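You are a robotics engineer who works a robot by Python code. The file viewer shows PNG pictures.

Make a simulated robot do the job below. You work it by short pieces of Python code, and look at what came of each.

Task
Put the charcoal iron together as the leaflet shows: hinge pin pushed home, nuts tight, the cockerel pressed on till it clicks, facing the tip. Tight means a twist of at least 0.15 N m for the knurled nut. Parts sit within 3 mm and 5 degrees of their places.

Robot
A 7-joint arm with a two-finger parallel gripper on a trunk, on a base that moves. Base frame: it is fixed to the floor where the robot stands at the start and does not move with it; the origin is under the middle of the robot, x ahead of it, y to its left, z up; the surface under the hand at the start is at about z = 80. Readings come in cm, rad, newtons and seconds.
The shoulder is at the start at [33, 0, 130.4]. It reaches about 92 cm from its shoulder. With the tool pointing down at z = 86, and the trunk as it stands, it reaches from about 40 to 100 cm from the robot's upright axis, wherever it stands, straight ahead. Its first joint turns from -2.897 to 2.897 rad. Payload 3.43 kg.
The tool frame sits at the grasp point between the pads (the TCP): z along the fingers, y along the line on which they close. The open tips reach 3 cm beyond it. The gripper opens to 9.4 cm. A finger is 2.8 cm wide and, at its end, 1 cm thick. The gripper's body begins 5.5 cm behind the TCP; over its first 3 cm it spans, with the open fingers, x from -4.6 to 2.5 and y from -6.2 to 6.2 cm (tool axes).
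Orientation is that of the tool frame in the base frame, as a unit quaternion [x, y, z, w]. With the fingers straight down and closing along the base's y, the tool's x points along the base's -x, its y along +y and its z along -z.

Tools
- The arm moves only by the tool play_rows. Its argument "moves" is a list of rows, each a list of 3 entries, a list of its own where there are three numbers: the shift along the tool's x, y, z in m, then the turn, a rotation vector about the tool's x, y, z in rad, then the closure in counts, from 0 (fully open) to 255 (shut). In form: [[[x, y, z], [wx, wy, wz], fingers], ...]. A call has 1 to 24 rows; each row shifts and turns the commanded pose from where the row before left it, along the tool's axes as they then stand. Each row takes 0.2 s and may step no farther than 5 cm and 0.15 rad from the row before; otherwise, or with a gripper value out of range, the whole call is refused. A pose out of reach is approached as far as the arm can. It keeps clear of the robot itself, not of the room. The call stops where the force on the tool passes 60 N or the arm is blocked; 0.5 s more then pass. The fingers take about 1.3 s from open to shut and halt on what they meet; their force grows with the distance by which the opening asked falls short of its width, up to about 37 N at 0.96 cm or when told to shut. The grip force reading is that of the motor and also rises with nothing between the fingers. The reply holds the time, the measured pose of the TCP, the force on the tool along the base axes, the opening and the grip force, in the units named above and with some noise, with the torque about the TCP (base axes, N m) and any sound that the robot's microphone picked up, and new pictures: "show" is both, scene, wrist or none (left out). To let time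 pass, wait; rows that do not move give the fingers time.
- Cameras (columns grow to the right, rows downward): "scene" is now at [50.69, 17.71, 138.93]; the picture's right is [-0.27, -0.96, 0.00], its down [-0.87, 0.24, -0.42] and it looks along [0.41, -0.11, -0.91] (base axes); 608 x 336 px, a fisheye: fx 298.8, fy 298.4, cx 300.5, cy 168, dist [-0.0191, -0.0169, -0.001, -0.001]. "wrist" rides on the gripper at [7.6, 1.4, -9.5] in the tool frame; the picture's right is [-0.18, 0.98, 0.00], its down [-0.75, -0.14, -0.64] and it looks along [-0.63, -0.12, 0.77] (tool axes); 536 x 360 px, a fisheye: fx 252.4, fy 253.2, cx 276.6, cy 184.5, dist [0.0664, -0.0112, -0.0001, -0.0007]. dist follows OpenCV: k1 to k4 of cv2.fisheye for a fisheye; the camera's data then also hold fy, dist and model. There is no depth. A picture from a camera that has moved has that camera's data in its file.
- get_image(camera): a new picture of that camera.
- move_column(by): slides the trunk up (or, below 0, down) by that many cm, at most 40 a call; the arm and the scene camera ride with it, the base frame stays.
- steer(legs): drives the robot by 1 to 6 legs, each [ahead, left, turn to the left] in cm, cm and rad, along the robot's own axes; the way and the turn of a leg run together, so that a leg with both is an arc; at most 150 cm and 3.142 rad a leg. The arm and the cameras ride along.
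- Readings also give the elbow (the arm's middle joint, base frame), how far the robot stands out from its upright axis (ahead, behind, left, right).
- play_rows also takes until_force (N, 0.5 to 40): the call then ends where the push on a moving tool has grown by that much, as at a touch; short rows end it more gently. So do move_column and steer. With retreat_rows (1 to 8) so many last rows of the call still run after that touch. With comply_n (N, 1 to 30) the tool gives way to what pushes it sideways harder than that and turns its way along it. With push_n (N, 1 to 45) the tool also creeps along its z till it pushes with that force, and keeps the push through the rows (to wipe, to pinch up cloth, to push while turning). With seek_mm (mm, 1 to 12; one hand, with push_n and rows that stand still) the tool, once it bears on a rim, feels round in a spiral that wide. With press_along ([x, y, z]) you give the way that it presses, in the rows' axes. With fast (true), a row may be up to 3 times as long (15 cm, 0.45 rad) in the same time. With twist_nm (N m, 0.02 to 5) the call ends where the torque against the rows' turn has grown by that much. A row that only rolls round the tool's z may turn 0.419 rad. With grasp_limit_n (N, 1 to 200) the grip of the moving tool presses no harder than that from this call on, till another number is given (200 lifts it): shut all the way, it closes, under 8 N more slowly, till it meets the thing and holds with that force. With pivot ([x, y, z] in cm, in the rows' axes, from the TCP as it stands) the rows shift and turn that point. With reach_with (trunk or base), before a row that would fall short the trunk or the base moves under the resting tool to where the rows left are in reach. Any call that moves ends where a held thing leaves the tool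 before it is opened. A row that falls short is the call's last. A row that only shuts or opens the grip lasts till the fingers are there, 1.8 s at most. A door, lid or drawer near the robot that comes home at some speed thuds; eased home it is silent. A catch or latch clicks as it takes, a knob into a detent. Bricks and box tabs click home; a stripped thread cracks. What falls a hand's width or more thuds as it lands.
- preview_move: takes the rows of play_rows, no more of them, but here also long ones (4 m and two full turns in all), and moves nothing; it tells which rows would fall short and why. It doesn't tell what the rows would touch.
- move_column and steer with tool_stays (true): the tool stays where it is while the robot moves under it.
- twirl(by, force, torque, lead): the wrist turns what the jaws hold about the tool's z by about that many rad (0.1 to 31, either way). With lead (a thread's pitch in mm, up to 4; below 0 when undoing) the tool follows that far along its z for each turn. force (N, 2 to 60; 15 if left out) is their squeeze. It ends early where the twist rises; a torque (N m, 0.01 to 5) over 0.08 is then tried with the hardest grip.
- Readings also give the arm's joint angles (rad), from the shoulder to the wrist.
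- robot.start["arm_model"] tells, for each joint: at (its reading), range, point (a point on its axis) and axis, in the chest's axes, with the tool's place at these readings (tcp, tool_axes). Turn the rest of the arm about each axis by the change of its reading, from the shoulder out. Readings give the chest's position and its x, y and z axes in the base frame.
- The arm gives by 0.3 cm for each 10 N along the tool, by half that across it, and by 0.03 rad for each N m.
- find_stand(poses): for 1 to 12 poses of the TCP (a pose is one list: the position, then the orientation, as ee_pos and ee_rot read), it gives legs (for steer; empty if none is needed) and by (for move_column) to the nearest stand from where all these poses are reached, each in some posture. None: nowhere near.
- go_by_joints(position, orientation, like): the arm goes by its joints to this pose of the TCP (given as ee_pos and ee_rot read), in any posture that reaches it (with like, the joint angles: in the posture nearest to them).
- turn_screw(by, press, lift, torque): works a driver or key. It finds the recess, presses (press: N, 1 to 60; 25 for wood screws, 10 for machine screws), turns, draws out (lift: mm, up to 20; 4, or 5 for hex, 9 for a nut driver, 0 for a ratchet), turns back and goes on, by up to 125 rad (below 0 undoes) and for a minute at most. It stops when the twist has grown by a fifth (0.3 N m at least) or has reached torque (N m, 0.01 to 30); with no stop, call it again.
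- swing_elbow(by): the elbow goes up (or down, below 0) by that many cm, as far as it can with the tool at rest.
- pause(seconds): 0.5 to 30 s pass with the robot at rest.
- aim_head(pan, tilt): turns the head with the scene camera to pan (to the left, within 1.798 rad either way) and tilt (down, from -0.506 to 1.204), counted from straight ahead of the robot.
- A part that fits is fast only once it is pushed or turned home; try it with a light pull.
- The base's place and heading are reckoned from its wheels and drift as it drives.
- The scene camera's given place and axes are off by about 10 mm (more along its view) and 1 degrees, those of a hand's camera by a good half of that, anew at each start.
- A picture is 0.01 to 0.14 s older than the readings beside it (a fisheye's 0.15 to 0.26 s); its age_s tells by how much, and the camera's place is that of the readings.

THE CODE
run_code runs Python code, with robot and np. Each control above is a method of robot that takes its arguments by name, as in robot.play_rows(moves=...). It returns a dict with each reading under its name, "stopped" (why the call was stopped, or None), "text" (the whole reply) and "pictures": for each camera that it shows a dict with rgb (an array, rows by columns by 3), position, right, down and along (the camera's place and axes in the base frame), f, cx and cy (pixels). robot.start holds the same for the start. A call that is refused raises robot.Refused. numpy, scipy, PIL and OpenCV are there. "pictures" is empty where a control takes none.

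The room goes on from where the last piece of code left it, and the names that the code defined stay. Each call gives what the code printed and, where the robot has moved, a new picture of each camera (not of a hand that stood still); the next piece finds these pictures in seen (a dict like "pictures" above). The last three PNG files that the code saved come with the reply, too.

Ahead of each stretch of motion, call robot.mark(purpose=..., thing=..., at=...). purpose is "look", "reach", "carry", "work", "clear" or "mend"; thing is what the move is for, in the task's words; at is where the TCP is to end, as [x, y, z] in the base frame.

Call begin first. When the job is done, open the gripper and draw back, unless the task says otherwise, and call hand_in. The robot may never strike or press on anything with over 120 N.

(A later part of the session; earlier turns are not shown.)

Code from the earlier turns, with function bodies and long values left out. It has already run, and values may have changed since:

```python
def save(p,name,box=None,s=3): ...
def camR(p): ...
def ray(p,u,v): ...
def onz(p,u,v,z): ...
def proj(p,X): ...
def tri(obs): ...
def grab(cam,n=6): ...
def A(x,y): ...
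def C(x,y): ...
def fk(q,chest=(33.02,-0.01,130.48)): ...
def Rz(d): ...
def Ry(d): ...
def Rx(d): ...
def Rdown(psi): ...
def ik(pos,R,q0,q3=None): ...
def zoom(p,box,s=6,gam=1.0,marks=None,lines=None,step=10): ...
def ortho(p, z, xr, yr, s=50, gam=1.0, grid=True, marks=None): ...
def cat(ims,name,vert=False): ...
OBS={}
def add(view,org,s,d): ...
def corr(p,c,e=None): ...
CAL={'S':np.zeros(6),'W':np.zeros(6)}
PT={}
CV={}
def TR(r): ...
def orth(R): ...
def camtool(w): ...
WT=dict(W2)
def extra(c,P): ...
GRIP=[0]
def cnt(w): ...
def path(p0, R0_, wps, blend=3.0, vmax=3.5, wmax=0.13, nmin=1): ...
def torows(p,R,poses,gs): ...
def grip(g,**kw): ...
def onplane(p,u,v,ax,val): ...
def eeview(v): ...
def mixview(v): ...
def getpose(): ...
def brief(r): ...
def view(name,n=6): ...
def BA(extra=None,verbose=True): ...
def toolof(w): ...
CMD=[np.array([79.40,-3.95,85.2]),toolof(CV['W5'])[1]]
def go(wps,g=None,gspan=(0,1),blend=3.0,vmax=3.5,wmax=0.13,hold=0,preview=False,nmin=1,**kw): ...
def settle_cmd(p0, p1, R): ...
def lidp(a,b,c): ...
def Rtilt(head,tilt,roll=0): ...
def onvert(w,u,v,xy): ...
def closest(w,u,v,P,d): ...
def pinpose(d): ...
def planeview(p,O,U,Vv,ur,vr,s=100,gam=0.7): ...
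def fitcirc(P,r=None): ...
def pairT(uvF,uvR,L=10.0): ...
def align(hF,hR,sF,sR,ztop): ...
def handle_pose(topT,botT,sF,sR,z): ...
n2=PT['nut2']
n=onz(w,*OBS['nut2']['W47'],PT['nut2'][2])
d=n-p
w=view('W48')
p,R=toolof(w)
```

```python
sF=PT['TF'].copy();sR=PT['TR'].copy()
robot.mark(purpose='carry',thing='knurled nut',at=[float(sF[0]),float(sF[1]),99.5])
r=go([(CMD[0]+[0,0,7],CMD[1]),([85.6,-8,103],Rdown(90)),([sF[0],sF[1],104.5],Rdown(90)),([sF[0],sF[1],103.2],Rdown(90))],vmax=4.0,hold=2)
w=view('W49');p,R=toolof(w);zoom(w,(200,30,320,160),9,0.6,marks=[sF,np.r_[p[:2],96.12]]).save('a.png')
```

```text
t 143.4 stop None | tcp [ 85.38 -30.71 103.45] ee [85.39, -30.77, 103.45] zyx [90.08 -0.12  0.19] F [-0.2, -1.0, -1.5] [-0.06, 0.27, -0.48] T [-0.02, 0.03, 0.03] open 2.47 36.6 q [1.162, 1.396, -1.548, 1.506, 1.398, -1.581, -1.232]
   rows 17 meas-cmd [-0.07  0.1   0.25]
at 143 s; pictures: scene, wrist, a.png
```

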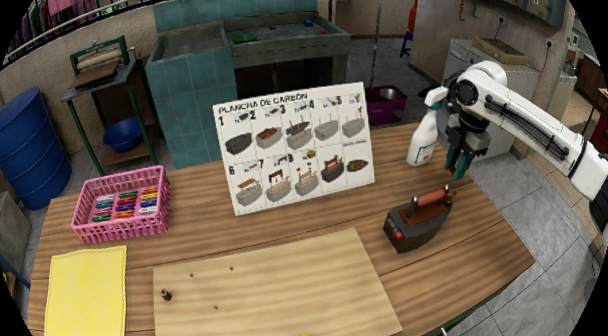

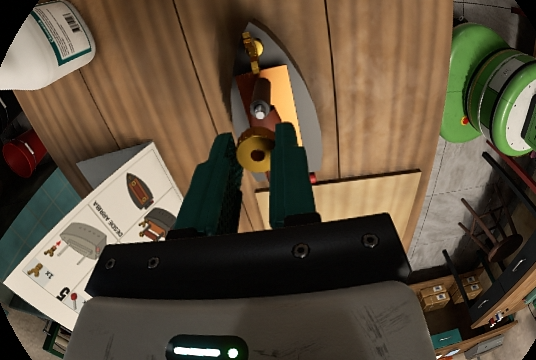

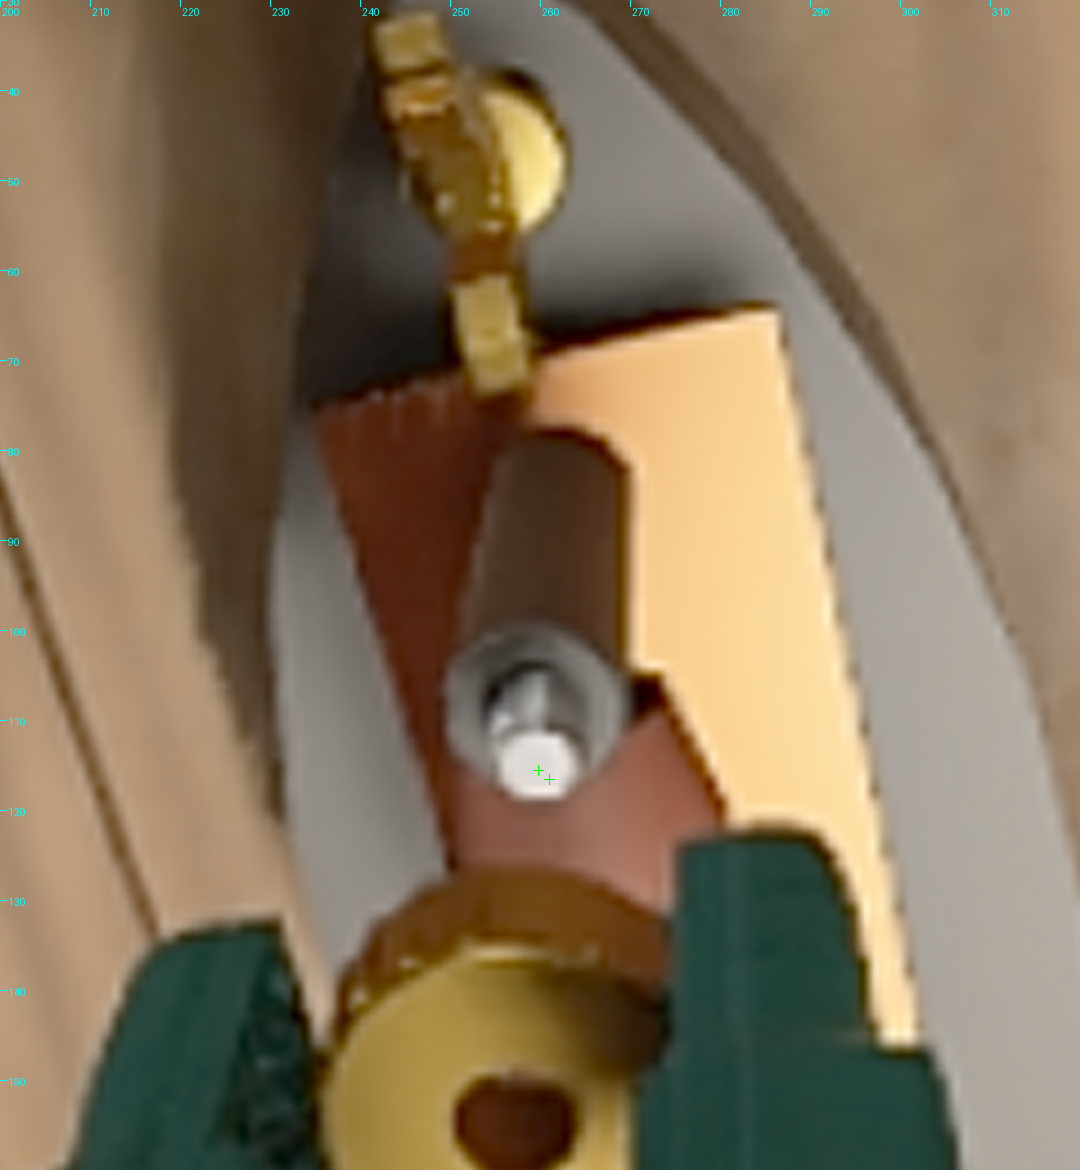

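```python
add('W49',(200,30),9,{'TF':(538,765)})
w=CV['W49'];p,R=toolof(w);st=onz(w,*OBS['TF']['W49'],96.12);ref=onz(w,200+778/9,30+309/9,88.8);ref2=onz(w,200+311/9,30+410/9,88.8);print(st,ref-st,ref2-st)
d=st+[0,0,3.75]-p
r=go([(CMD[0]+[d[0],d[1],-1],CMD[1]),(CMD[0]+d,CMD[1])],vmax=1.0,blend=0.3,hold=1)
w=view('W50');p,R=toolof(w);ax_=np.r_[p[:2],96.12];zoom(w,(200,50,320,180),9,0.6,marks=[ax_+ref-st,ax_+ref2-st,ax_]).save('a.png')
```

```text
[ 85.44841836 -30.85852418  96.12      ] [-2.61827357 -1.61224385 -7.32      ] [ 2.55809892 -1.52534149 -7.32      ]
t 145.2 stop None | tcp [ 85.51 -30.97  99.71] ee [85.49, -31.0, 99.68] zyx [90.   -0.18 -0.02] F [-0.5, -0.5, 0.1] None T [-0.02, 0.0, 0.02] open 2.47 37.1 q [1.154, 1.342, -1.58, 1.464, 1.346, -1.538, -1.258]
   rows 7 meas-cmd [-0.01 -0.02  0.09]
at 145 s; pictures: scene, wrist, a.png
```

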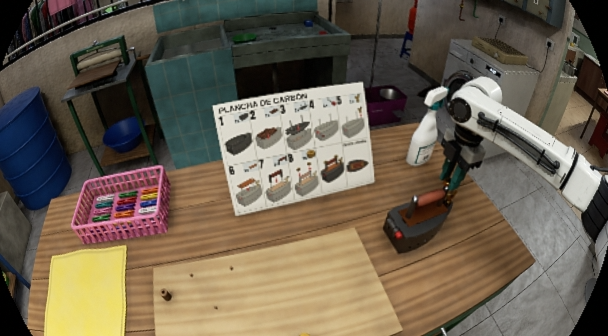

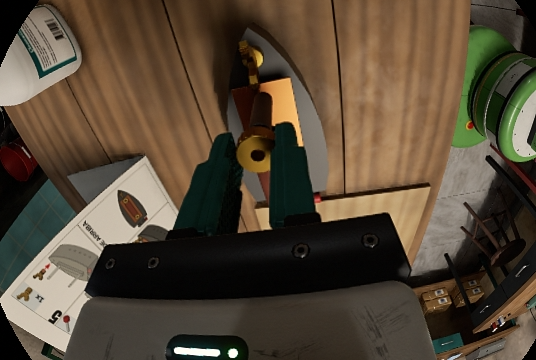

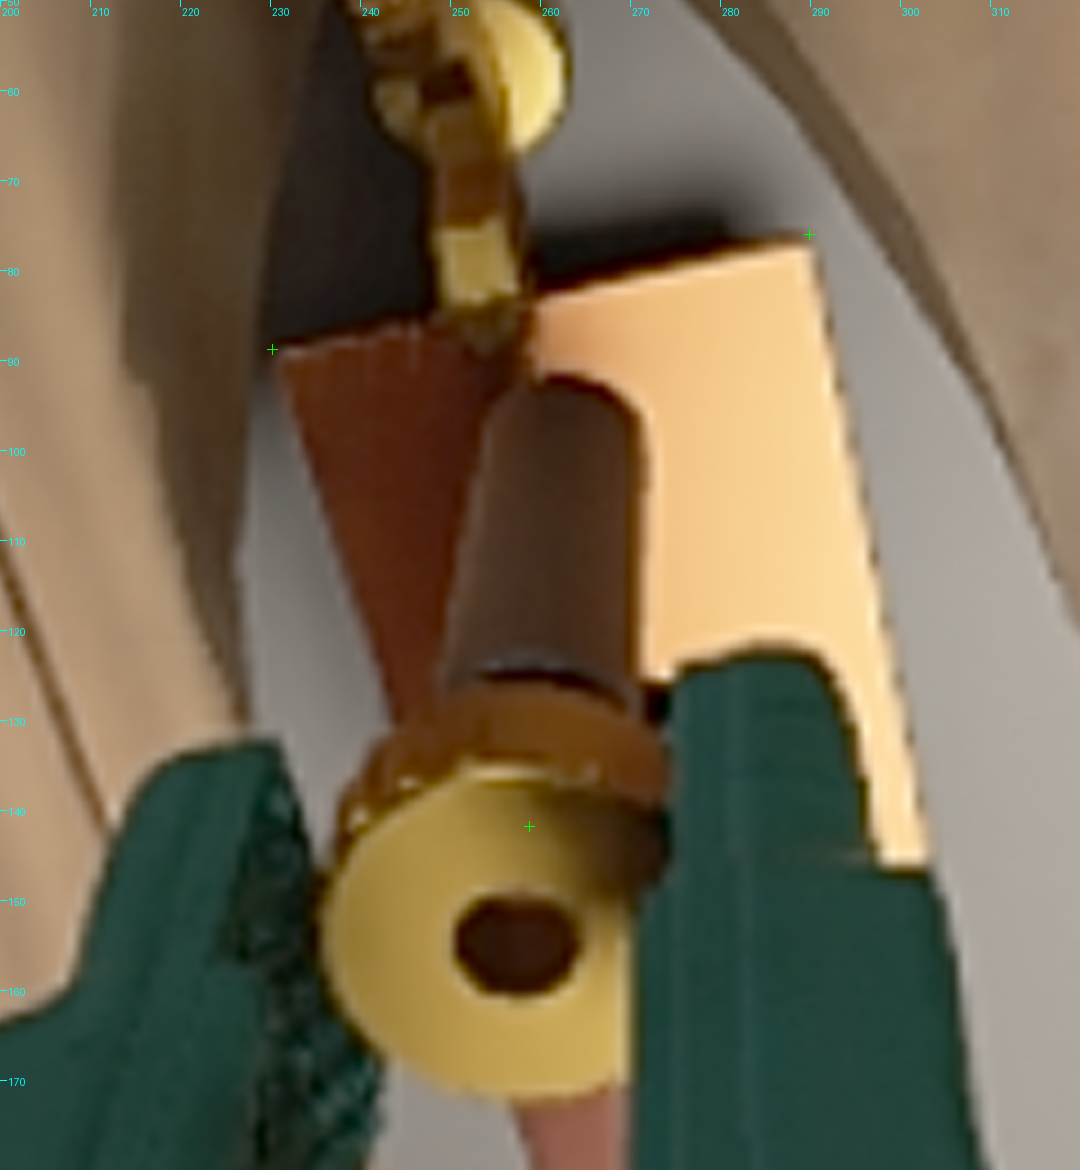

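```python
Rc_=CMD[1];p0=CMD[0]+[-0.03,0.05,0];p1=p0+[0,0,-0.8]
robot.mark(purpose='work',thing='knurled nut',at=[float(p0[0]),float(p0[1]),98.5])
r=go([(p0+[0,0,-.02],Rc_),(p1,Rc_)],vmax=0.1,blend=0.005,until_force=4)
if r['stopped']: settle_cmd(p0,p1,Rc_)
w=view('W51');p,R=toolof(w);ax_=np.r_[p[:2],96.12];zoom(w,(200,50,320,180),9,0.6,marks=[ax_+ref-st,ax_+ref2-st,ax_]).save('a.png')
print(r['text'])
cat([planeview(CV['W39'],[85.45,-30.81-.35,0],[1,0,0],[0,0,1],(-1,1),(94,97),250),planeview(CV['W4'],[77.8-.2,8.33-.3,0],[.8,-.6,0],[0,0,1],(-1,1),(88.7,91.7),250)],'b.png')
```

```text
t 147.6 stop None | tcp [ 85.47 -30.9   98.92] ee [85.48, -30.92, 98.88] zyx [90.05 -0.15  0.02] F [-1.1, 0.6, 2.0] None T [0.0, -0.01, -0.02] open 2.47 37.0 q [1.152, 1.332, -1.585, 1.459, 1.337, -1.531, -1.26]
   rows 11 meas-cmd [-0.02  0.    0.11]
time_s: 147.6
ee_pos: [85.48, -30.92, 98.88]
ee_rot: [0.708, -0.706, -0.001, 0.001]
ft_force: [-1.1, 0.6, 2.0]
torque: [0.0, -0.01, -0.02]
opening: 2.47
grasp_force: 37.0
joint angles: [1.152, 1.332, -1.585, 1.459, 1.337, -1.531, -1.26]
elbow: [51.0, -31.54, 121.67]
joints allow a turn about the tool's z of: [4.538, -1.745]
trunk travel left (down, up): [-50.0, 11.0]
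robot x, y, heading: [0.07, -0.26, 0.002]
stands out: [90.2, 45.0, 29.0, 41.3]
chest position: [33.02, 0.07, 130.58]
chest axes: [[1.0, 0.0, -0.0002], [0.0, 1.0, 0.0001], [0.0002, -0.0001, 1.0]]
head pan, tilt: [-0.3, 0.749]
at 148 s; pictures: scene, wrist, a.png, b.png
```

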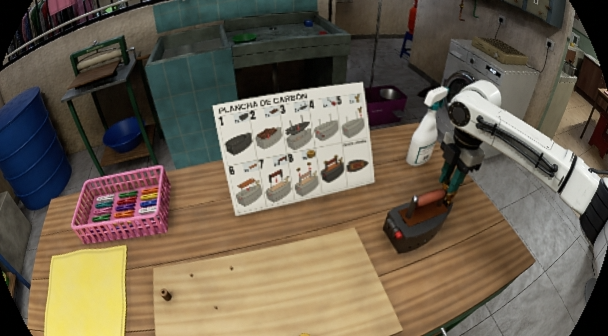

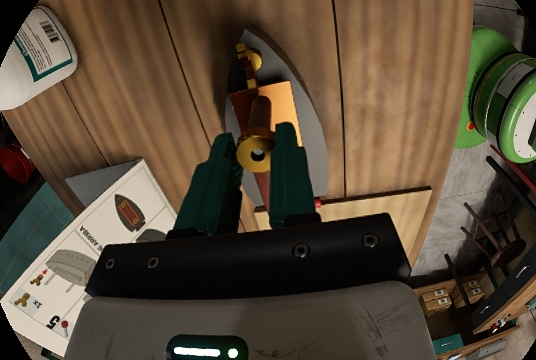

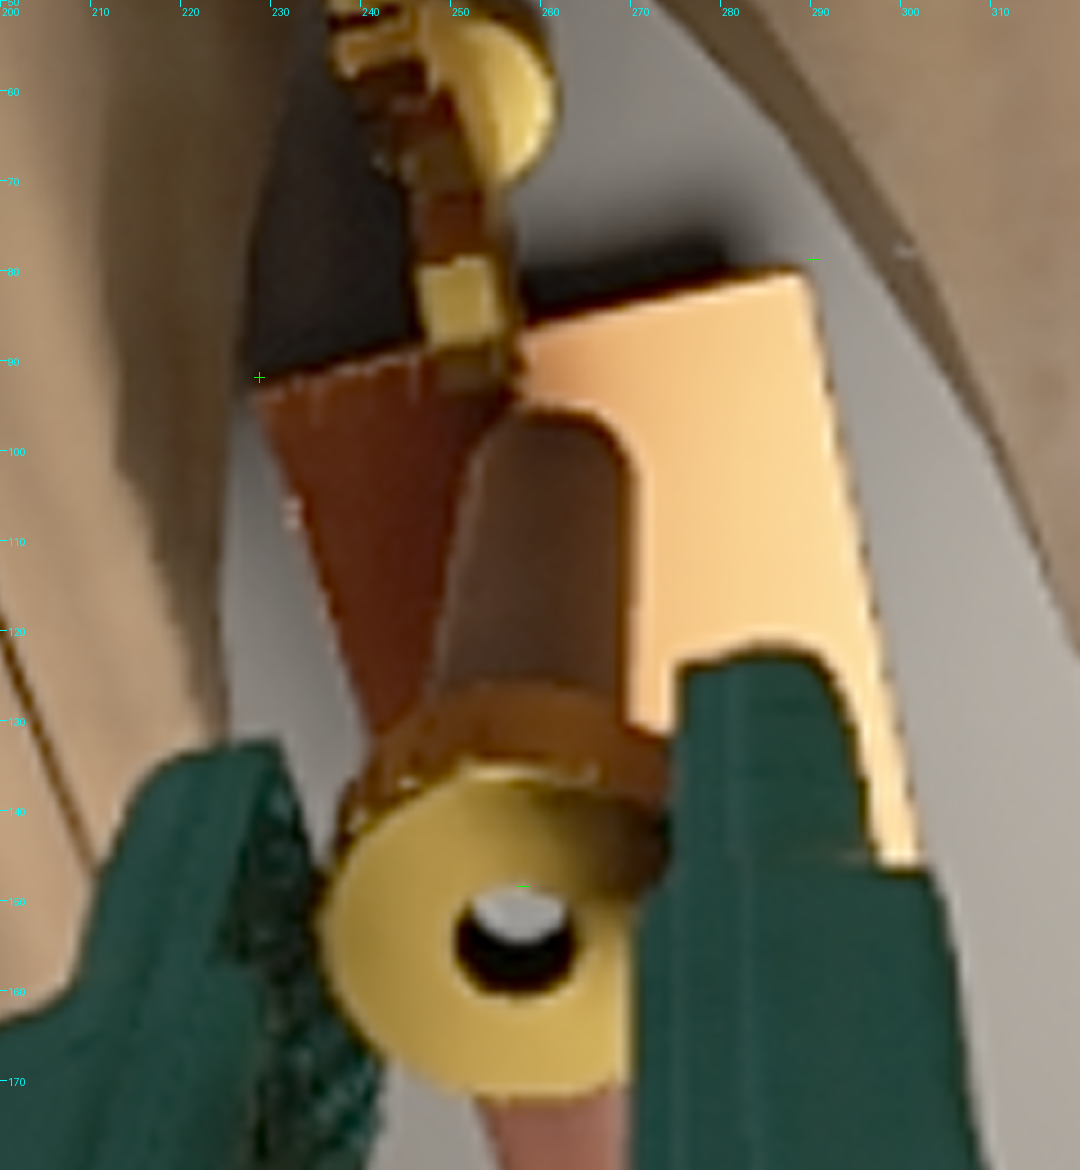

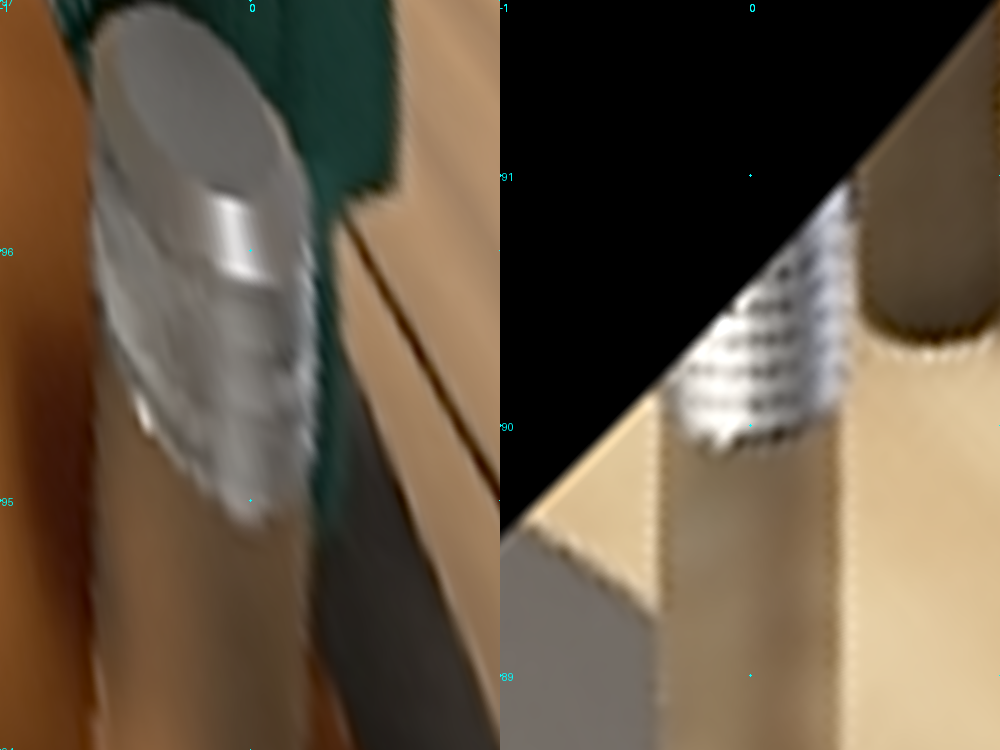

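```python
r=robot.twirl(by=31,force=15,torque=0.23,lead=1.25);brief(r)
w=view('W52');p,R=toolof(w);zoom(w,(200,70,320,200),9,0.6,marks=[np.r_[p[:2],96.12]]).save('a.png')
s=view('S52');zoom(s,(380,165,475,255),12,0.6).save('b.png')
```

```text
t 199.5 stop the arm has no room for the strokes | tcp [ 85.48 -30.78  98.32] ee [85.48, -30.74, 98.31] zyx [-179.1     0.27    0.08] F [-2.4, 2.2, 0.0] None T [0.06, 0.05, 0.04] open 2.48 12.8 q [0.789, 0.829, -0.623, 1.342, 0.497, -2.009, 3.018]
   >> fingers rolled: 12.392
   >> strokes: 10
   >> stopped: the arm has no room for the strokes
at 199 s; pictures: scene, wrist, a.png, b.png
```

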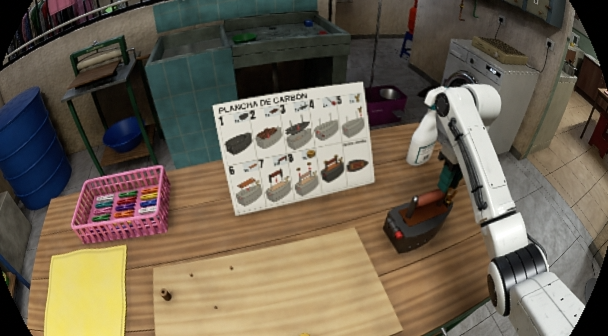

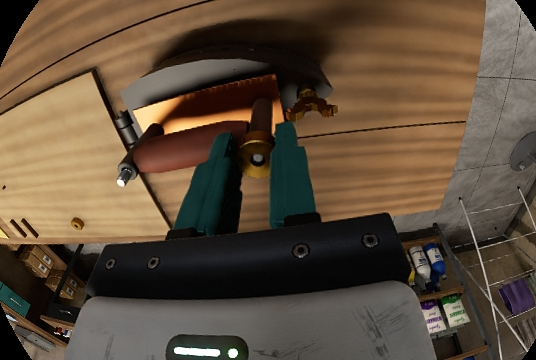

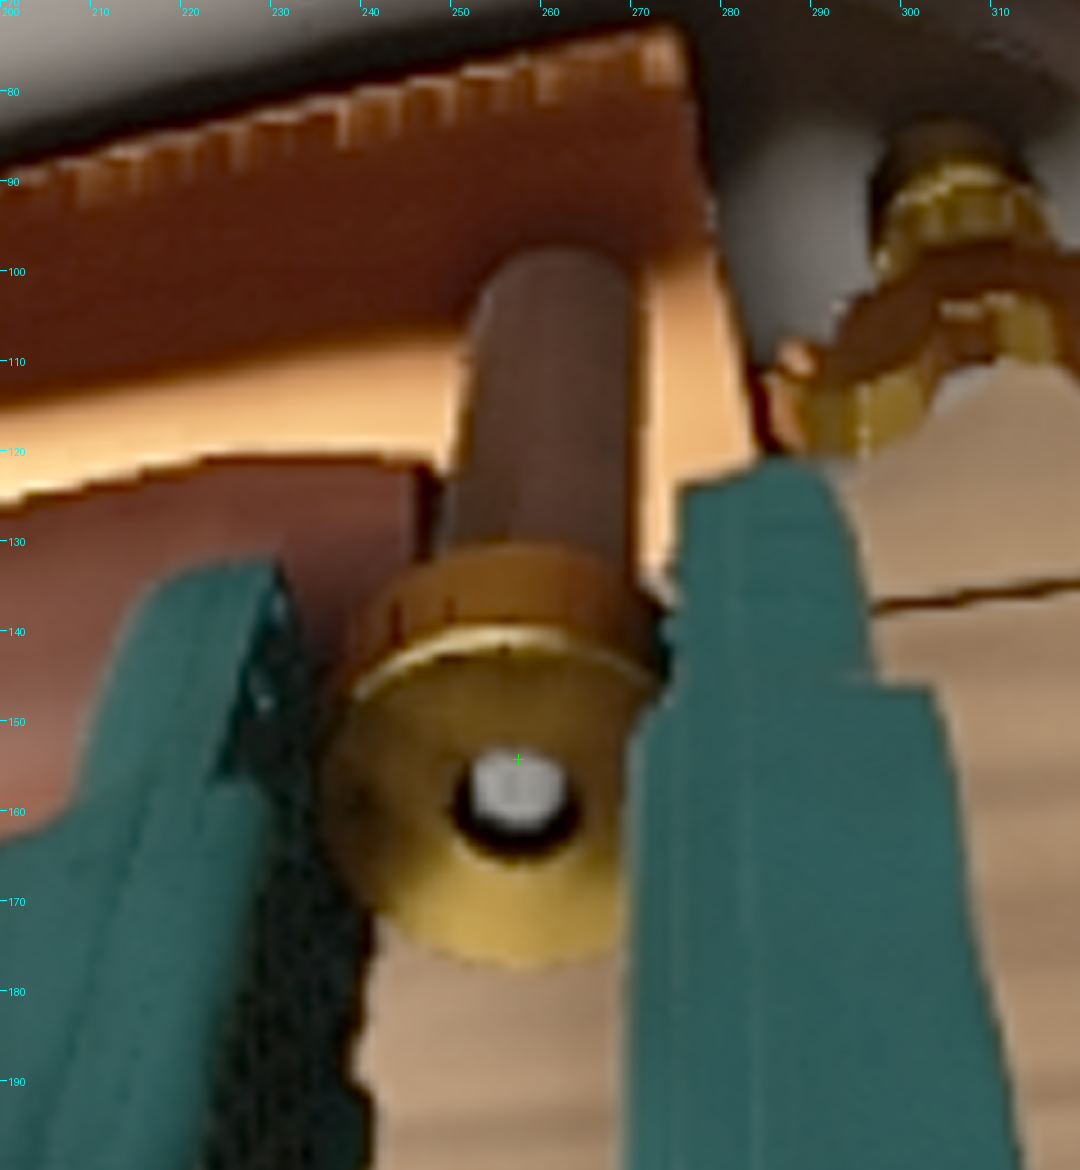

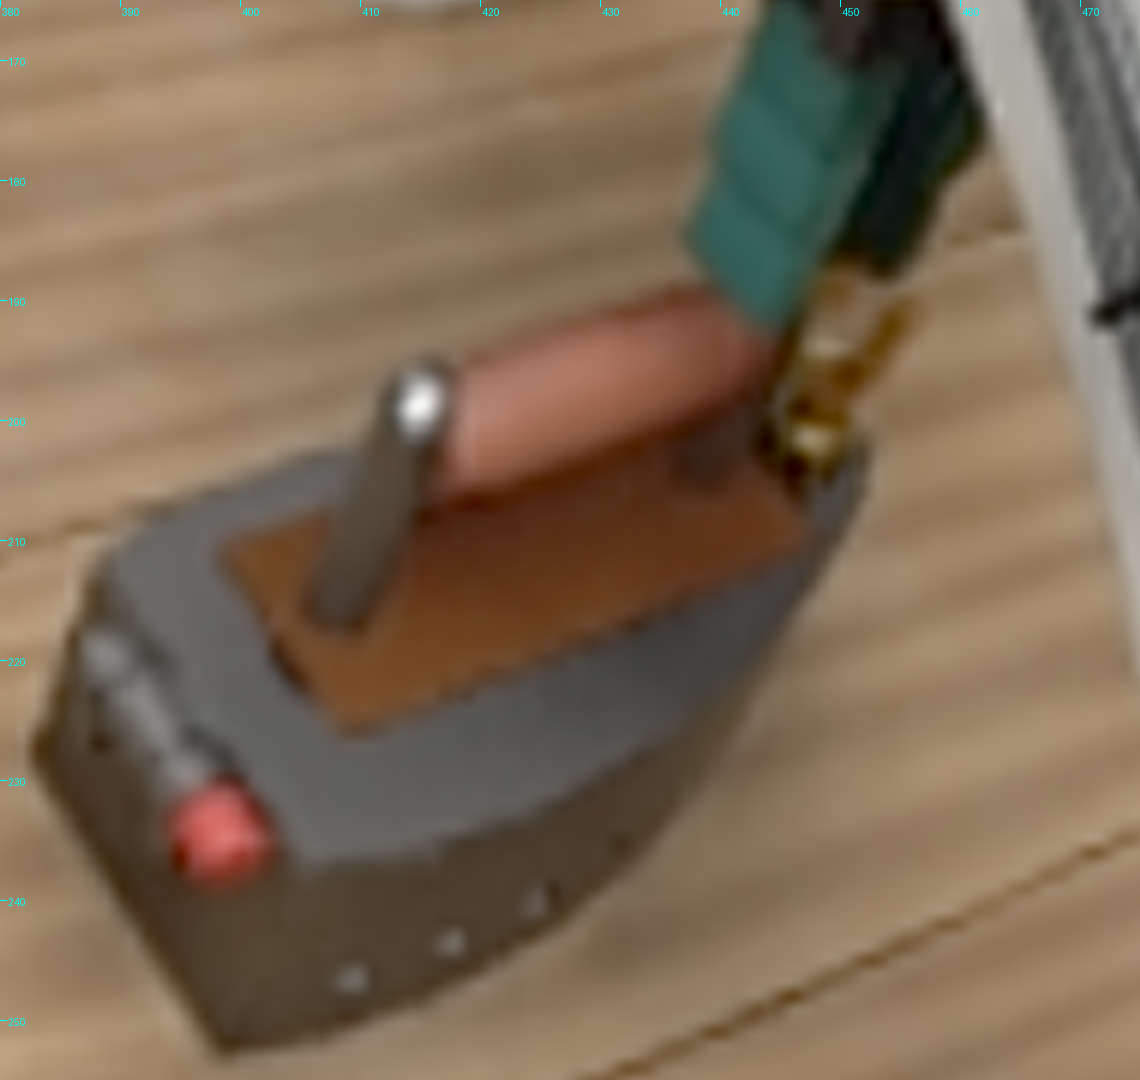

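```python
r=grip(cnt(3.6))
def roll(a,g,step=0.4,**kw):
    n=int(np.ceil(abs(a)/step));r=robot.play_rows(moves=[[[0,0,0],[0,0,a/n],int(g)]]*n,**kw);brief(r);return r
r=roll(-np.radians(269),GRIP[0])
CMD[:]=getpose()
w=view('W53');p,R=toolof(w);ax_=np.r_[p[:2],96.12];zoom(w,(200,60,320,190),9,0.6,marks=[ax_+ref-st,ax_+ref2-st,ax_]).save('a.png');print(r['elbow'])
```

```text
t 200.4 stop None | tcp [ 85.65 -30.97  98.21] ee [85.69, -30.97, 98.16] zyx [-179.18    0.32    0.04] F [0.8, -0.2, 0.0] [-1.49, 1.22, 0.29] T [-0.03, -0.03, 0.01] open 3.57 0.2 q [0.785, 0.833, -0.623, 1.333, 0.497, -2.005, 3.018]
t 203.1 stop None | tcp [ 85.49 -30.85  98.44] ee [85.51, -30.84, 98.42] zyx [89.88 -0.03  0.03] F [0.1, -0.2, -0.4] None T [0.01, 0.0, 0.0] open 3.57 0.2 q [1.131, 1.197, -1.422, 1.442, 1.18, -1.66, -1.306]
[51.16, -30.08, 117.43]
at 203 s; pictures: scene, wrist, a.png
```

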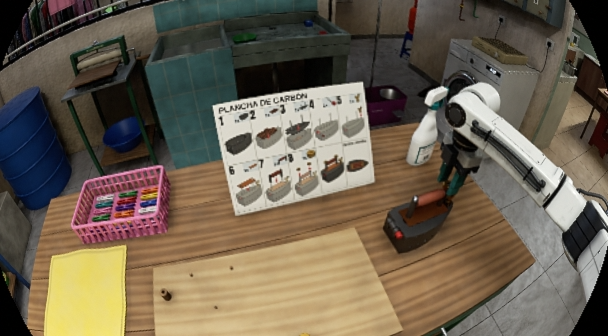

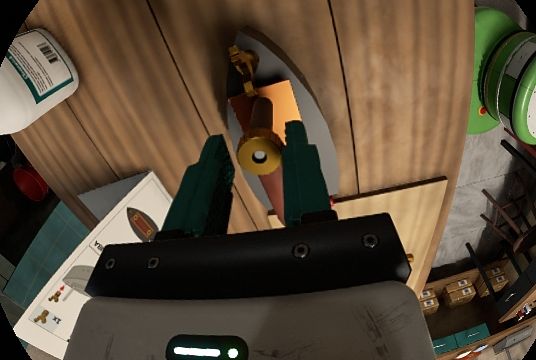

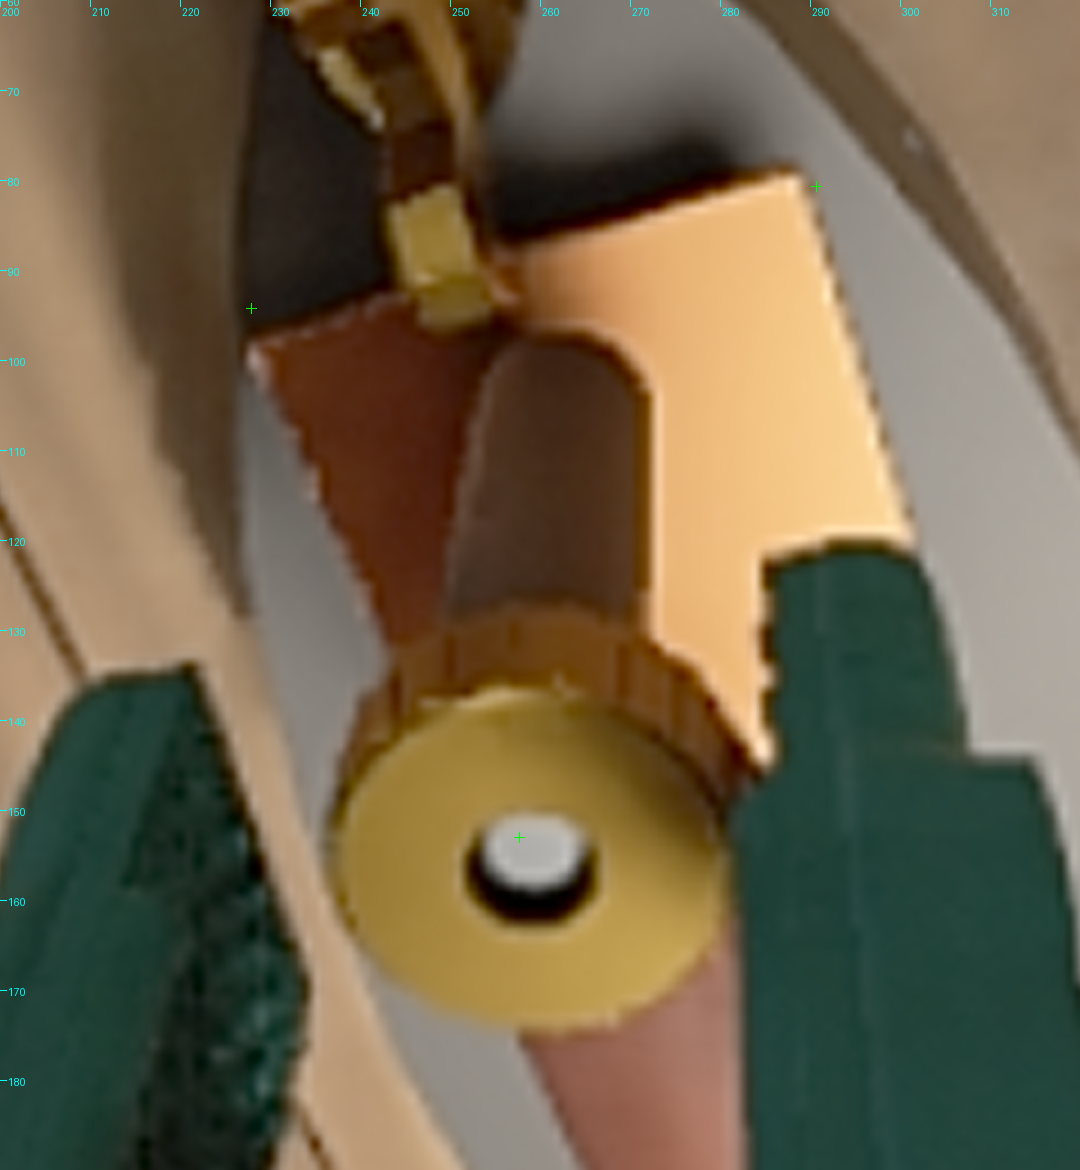

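```python
r=go([(CMD[0]+[-0.07,0.03,0.1],CMD[1])],g=cnt(3.2),hold=1)
w=view('W54');p,R=toolof(w);ax_=np.r_[p[:2],96.12];zoom(w,(200,60,320,190),9,0.6,marks=[ax_+ref-st,ax_+ref2-st,ax_]).save('a.png')
r=robot.twirl(by=3.5,force=15,torque=0.23,lead=1.25);brief(r)
w=view('W55');p,R=toolof(w);zoom(w,(200,70,320,200),9,0.6,marks=[np.r_[p[:2],96.12]]).save('b.png')
```

```text
t 203.9 stop None | tcp [ 85.44 -30.86  98.52] ee [85.49, -31.0, 98.53] zyx [89.79 -0.04  0.03] F [0.4, 0.2, 0.0] None T [0.01, -0.04, 0.03] open 3.2 0.0 q [1.134, 1.196, -1.421, 1.445, 1.178, -1.662, -1.302]
   rows 2 meas-cmd [ 0.02 -0.04 -0.02]
t 210.2 stop None | tcp [ 85.54 -30.94  98.44] ee [85.52, -31.04, 98.48] zyx [-110.8     0.05   -0.07] F [0.1, 0.7, 0.8] [-0.01, 0.33, -0.02] T [0.02, -0.01, 0.03] open 3.91 0.1 q [0.803, 0.841, -0.653, 1.342, 0.524, -2.011, 1.841]
   >> fingers rolled: 3.491
   >> strokes: 2
at 210 s; pictures: scene, wrist, a.png, b.png
```

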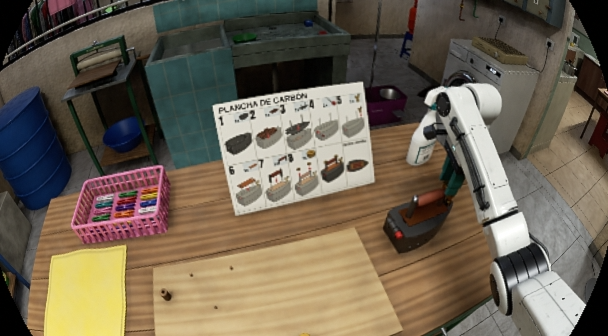

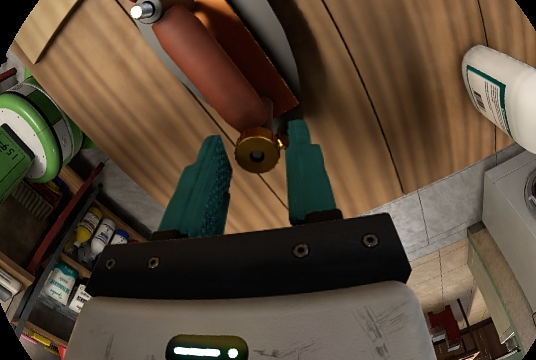

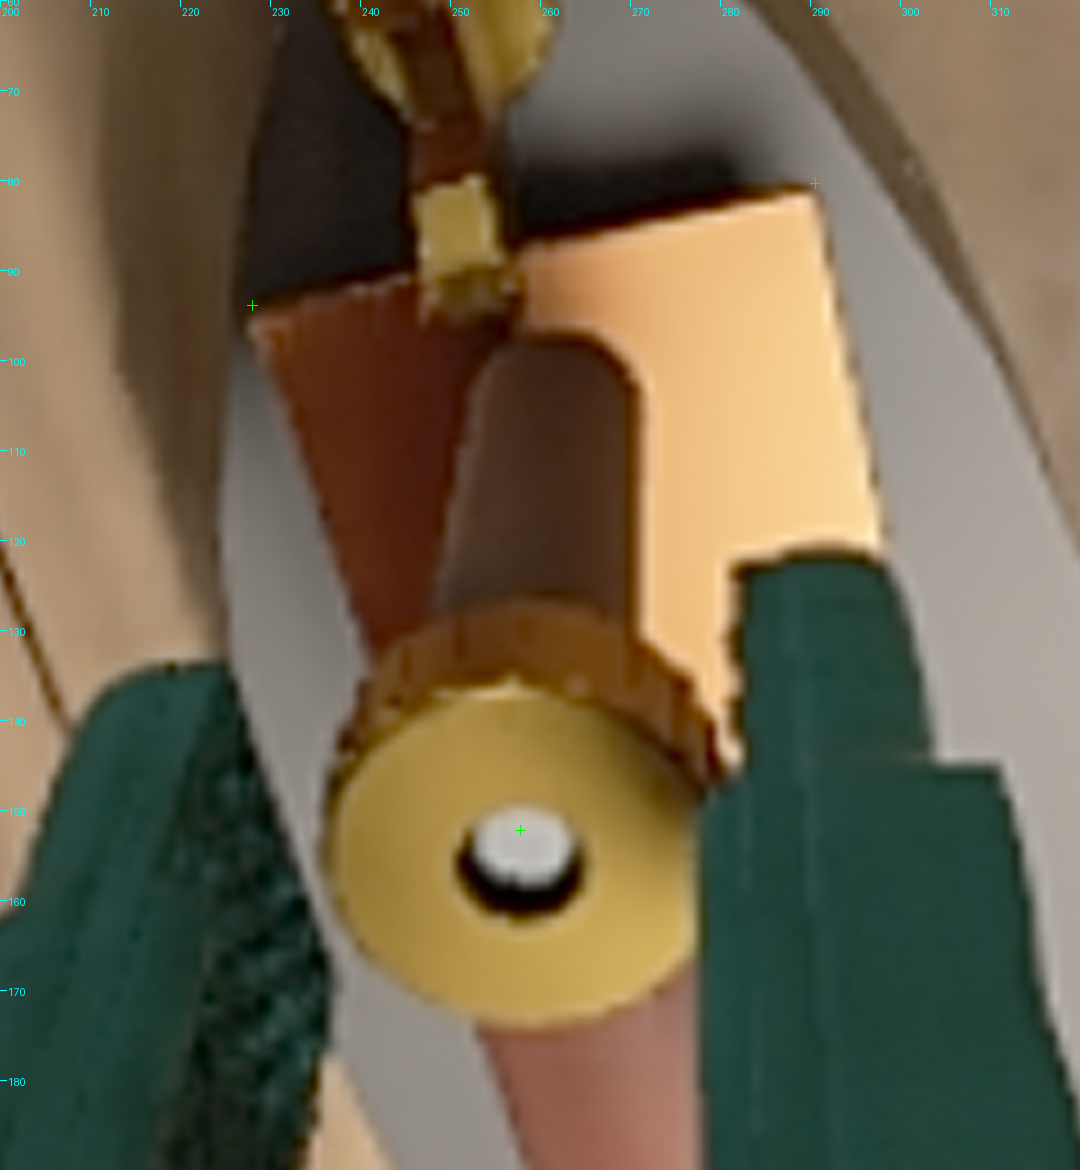

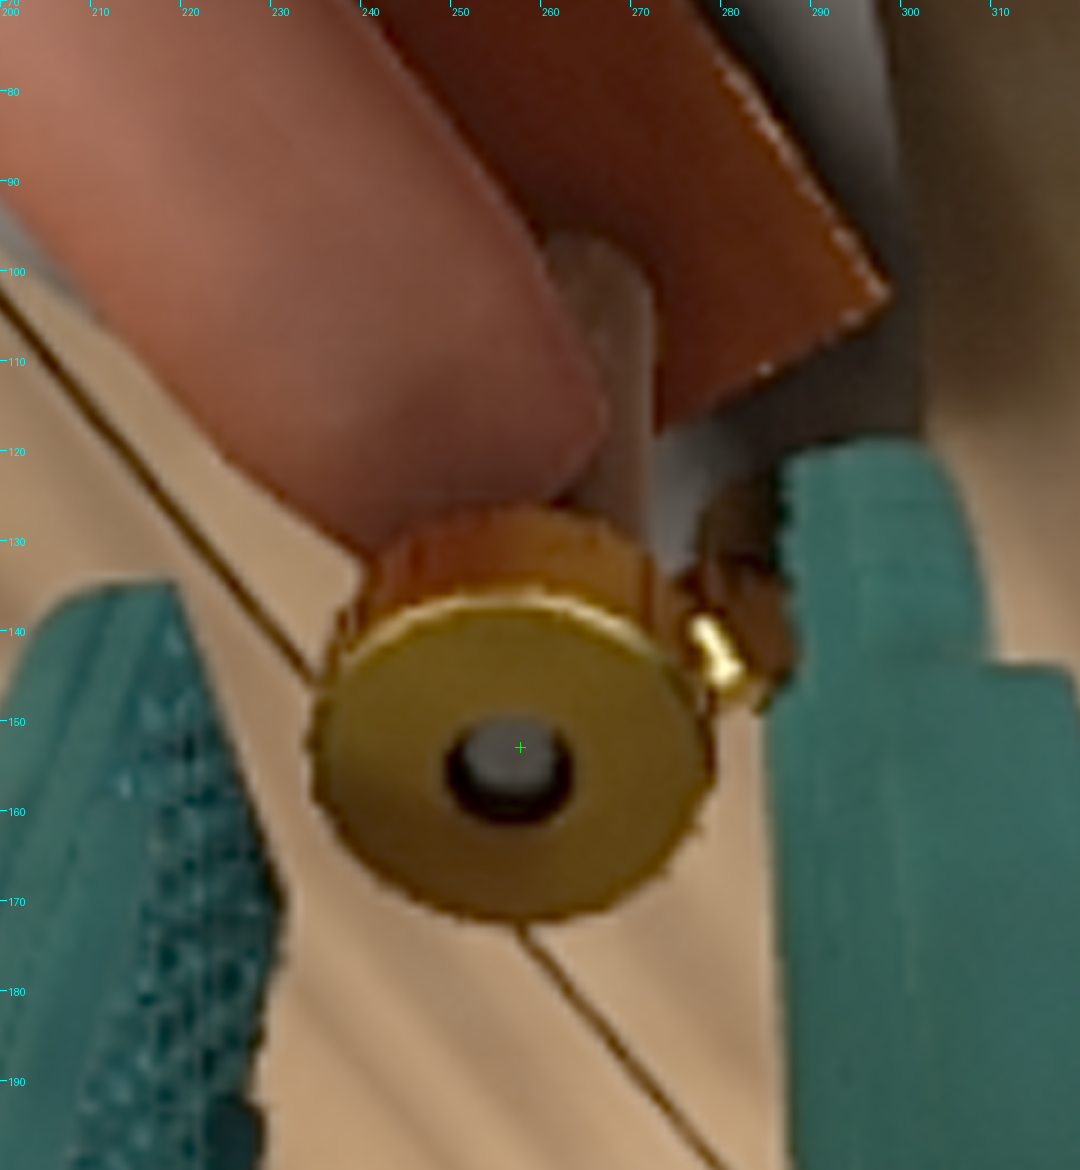

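```python
for i in range(3):
    r=roll(-4.2,cnt(3.6))
    r=robot.twirl(by=4.2,force=15,torque=0.23,lead=1.25);brief(r)
    if r['stopped'] or r['fingers rolled']<4.0: break
print(r['text'])
w=view('W56');p,R=toolof(w);zoom(w,(200,70,320,200),9,0.6,marks=[np.r_[p[:2],96.12]]).save('a.png')
s=view('S56');zoom(s,(380,165,475,255),12,0.6).save('b.png')
```

```text
t 213.1 stop None | tcp [ 85.5  -30.96  98.49] ee [85.52, -31.03, 98.52] zyx [129.93   0.09   0.13] F [0.3, -0.2, 0.4] None T [0.0, -0.01, 0.01] open 3.64 0.1 q [1.122, 1.166, -1.381, 1.44, 1.14, -1.695, -2.016]
t 220.5 stop None | tcp [ 85.47 -30.79  98.36] ee [85.4, -30.8, 98.34] zyx [-110.7    -0.05   -0.03] F [-0.2, 0.0, -0.4] [-0.07, 0.59, -0.99] T [-0.01, -0.01, -0.04] open 4.01 0.1 q [0.81, 0.838, -0.66, 1.351, 0.527, -2.014, 1.847]
   >> fingers rolled: 4.206
   >> strokes: 2
t 223.2 stop None | tcp [ 85.34 -30.86  98.45] ee [85.3, -30.9, 98.44] zyx [130.17   0.22   0.12] F [-0.3, 0.4, -0.8] None T [-0.01, 0.0, 0.01] open 3.62 0.1 q [1.127, 1.171, -1.391, 1.447, 1.145, -1.686, -2.014]
t 230.3 stop None | tcp [ 85.34 -30.91  98.46] ee [85.27, -30.93, 98.46] zyx [-110.62   -0.13    0.06] F [0.5, 0.0, 0.5] [0.27, 1.12, -0.69] T [-0.04, -0.01, 0.03] open 3.92 0.0 q [0.81, 0.838, -0.66, 1.353, 0.527, -2.012, 1.845]
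   >> fingers rolled: 4.206
   >> strokes: 2
t 233.0 stop None | tcp [ 85.32 -30.94  98.44] ee [85.31, -30.97, 98.48] zyx [130.57   0.02  -0.07] F [0.6, 0.2, 0.2] None T [0.01, 0.0, -0.01] open 3.63 0.2 q [1.131, 1.175, -1.398, 1.447, 1.152, -1.681, -2.021]
t 251.7 stop the twist at the wrist rose to the torque asked for | tcp [ 85.33 -30.87  98.46] ee [85.31, -30.94, 98.44] zyx [-21.25   0.27  -0.03] F [1.3, 1.2, 0.5] [-0.42, -0.02, 1.03] T [0.01, -0.03, 0.01] open 3.81 0.1 q [0.871, 0.864, -0.771, 1.365, 0.618, -1.986, 0.34]
   >> fingers rolled: 3.665
   >> strokes: 4
   >> stopped: the twist at the wrist rose to the torque asked for
time_s: 251.7
ee_pos: [85.31, -30.94, 98.44]
ee_rot: [0.184, 0.983, 0.001, -0.002]
ft_force: [1.3, 1.2, 0.5]
mean force: [-0.42, -0.02, 1.03]
torque: [0.01, -0.03, 0.01]
opening: 3.81
grasp_force: 0.1
joint angles: [0.871, 0.864, -0.771, 1.365, 0.618, -1.986, 0.34]
elbow: [54.41, -21.22, 108.58]
trunk travel left (down, up): [-50.0, 11.0]
robot x, y, heading: [0.07, -0.26, 0.002]
stands out: [90.2, 45.0, 29.0, 36.2]
chest position: [33.11, 0.04, 130.48]
chest axes: [[1.0, 0.0, -0.0002], [0.0, 1.0, 0.0001], [0.0002, -0.0001, 1.0]]
head pan, tilt: [-0.3, 0.749]
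fingers rolled: 3.665
strokes: 4
stopped: the twist at the wrist rose to the torque asked for
at 252 s; pictures: scene, wrist, a.png, b.png
```

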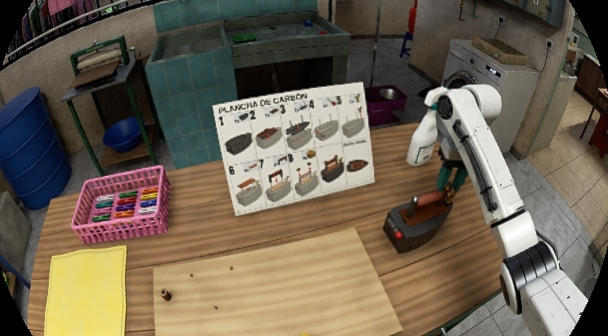

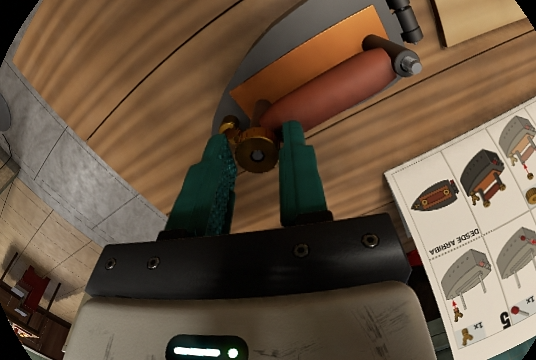

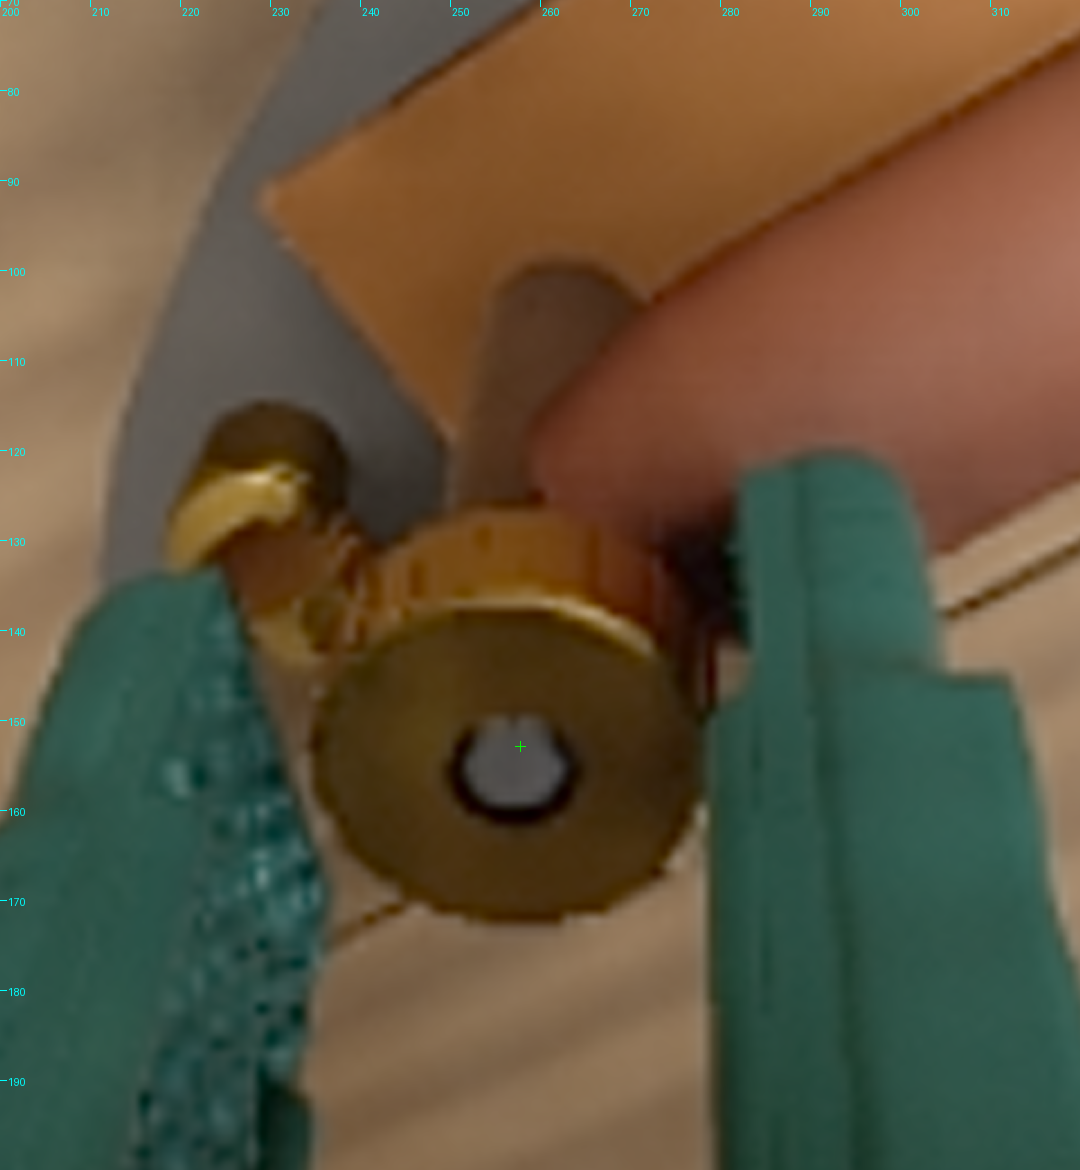

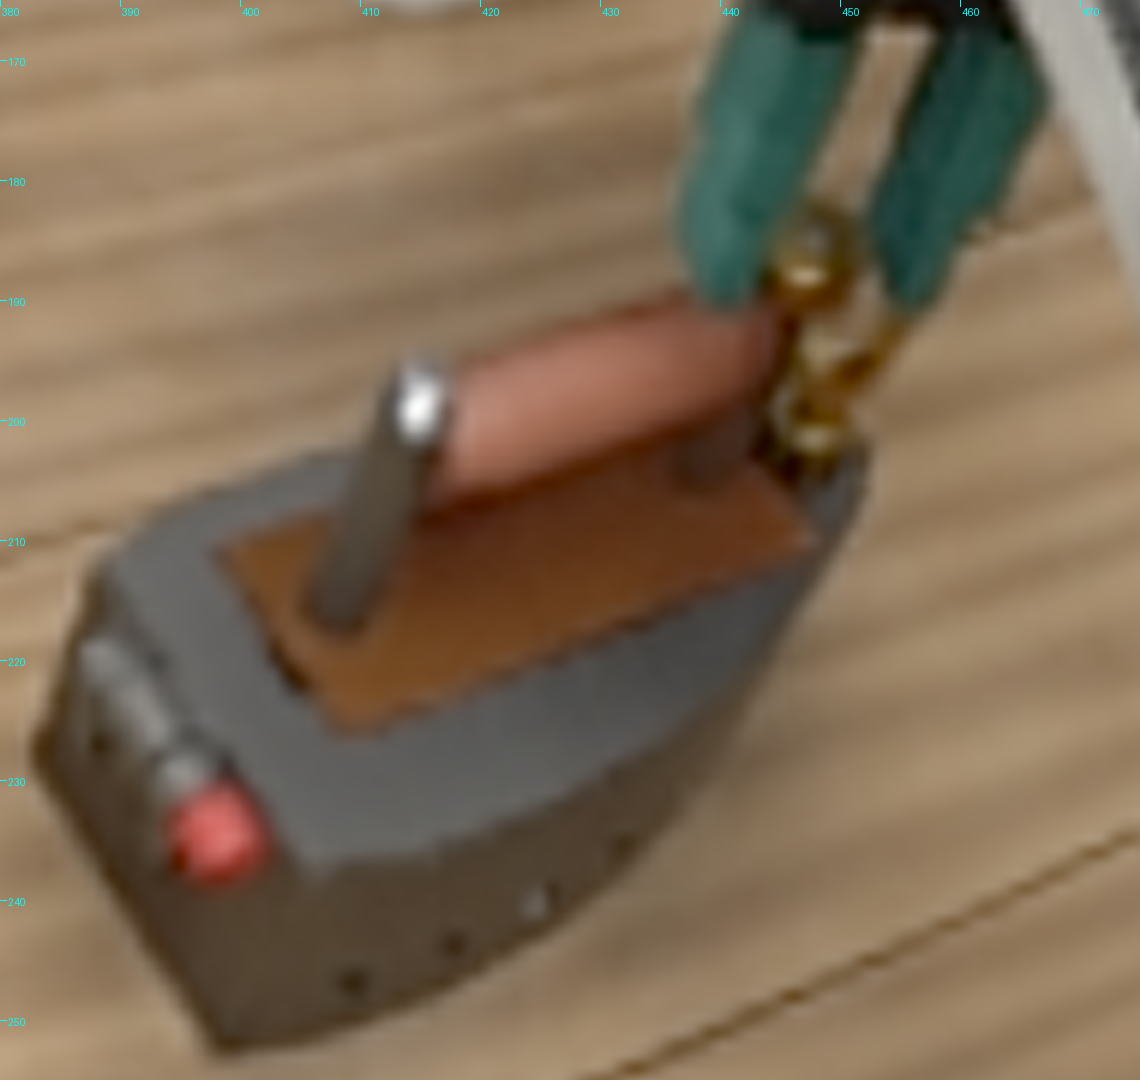

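```python
CMD[:]=getpose();GRIP[0]=cnt(3.8);n1=PT['nut1']
robot.mark(purpose='reach',thing='second knurled nut',at=[float(n1[0]),float(n1[1]),84.5])
r=go([(CMD[0]+[0,0,4.5],CMD[1]),([78,-18,102],Rdown(5)),([n1[0],n1[1]-1,94],Rdown(70)),([n1[0],n1[1],87.3],Rdown(70))],vmax=4.0,blend=2,hold=2)
w=view('W57');zoom(w,(200,70,320,180),10,0.6,marks=[n1]).save('a.png')
s=view('S57');zoom(s,(380,165,475,255),12,0.6).save('b.png')
```

```text
t 255.8 stop None | tcp [67.64 10.82 87.  ] ee [67.61, 10.78, 86.99] zyx [69.84  0.14 -0.25] F [-0.4, -0.2, -0.7] [0.13, 0.76, -0.43] T [-0.01, 0.0, 0.02] open 3.81 0.1 q [0.848, 1.047, -2.054, 2.22, 0.869, -1.557, 0.29]
   rows 20 meas-cmd [ 0.16 -0.1  -0.3 ]
at 256 s; pictures: scene, wrist, a.png, b.png
```

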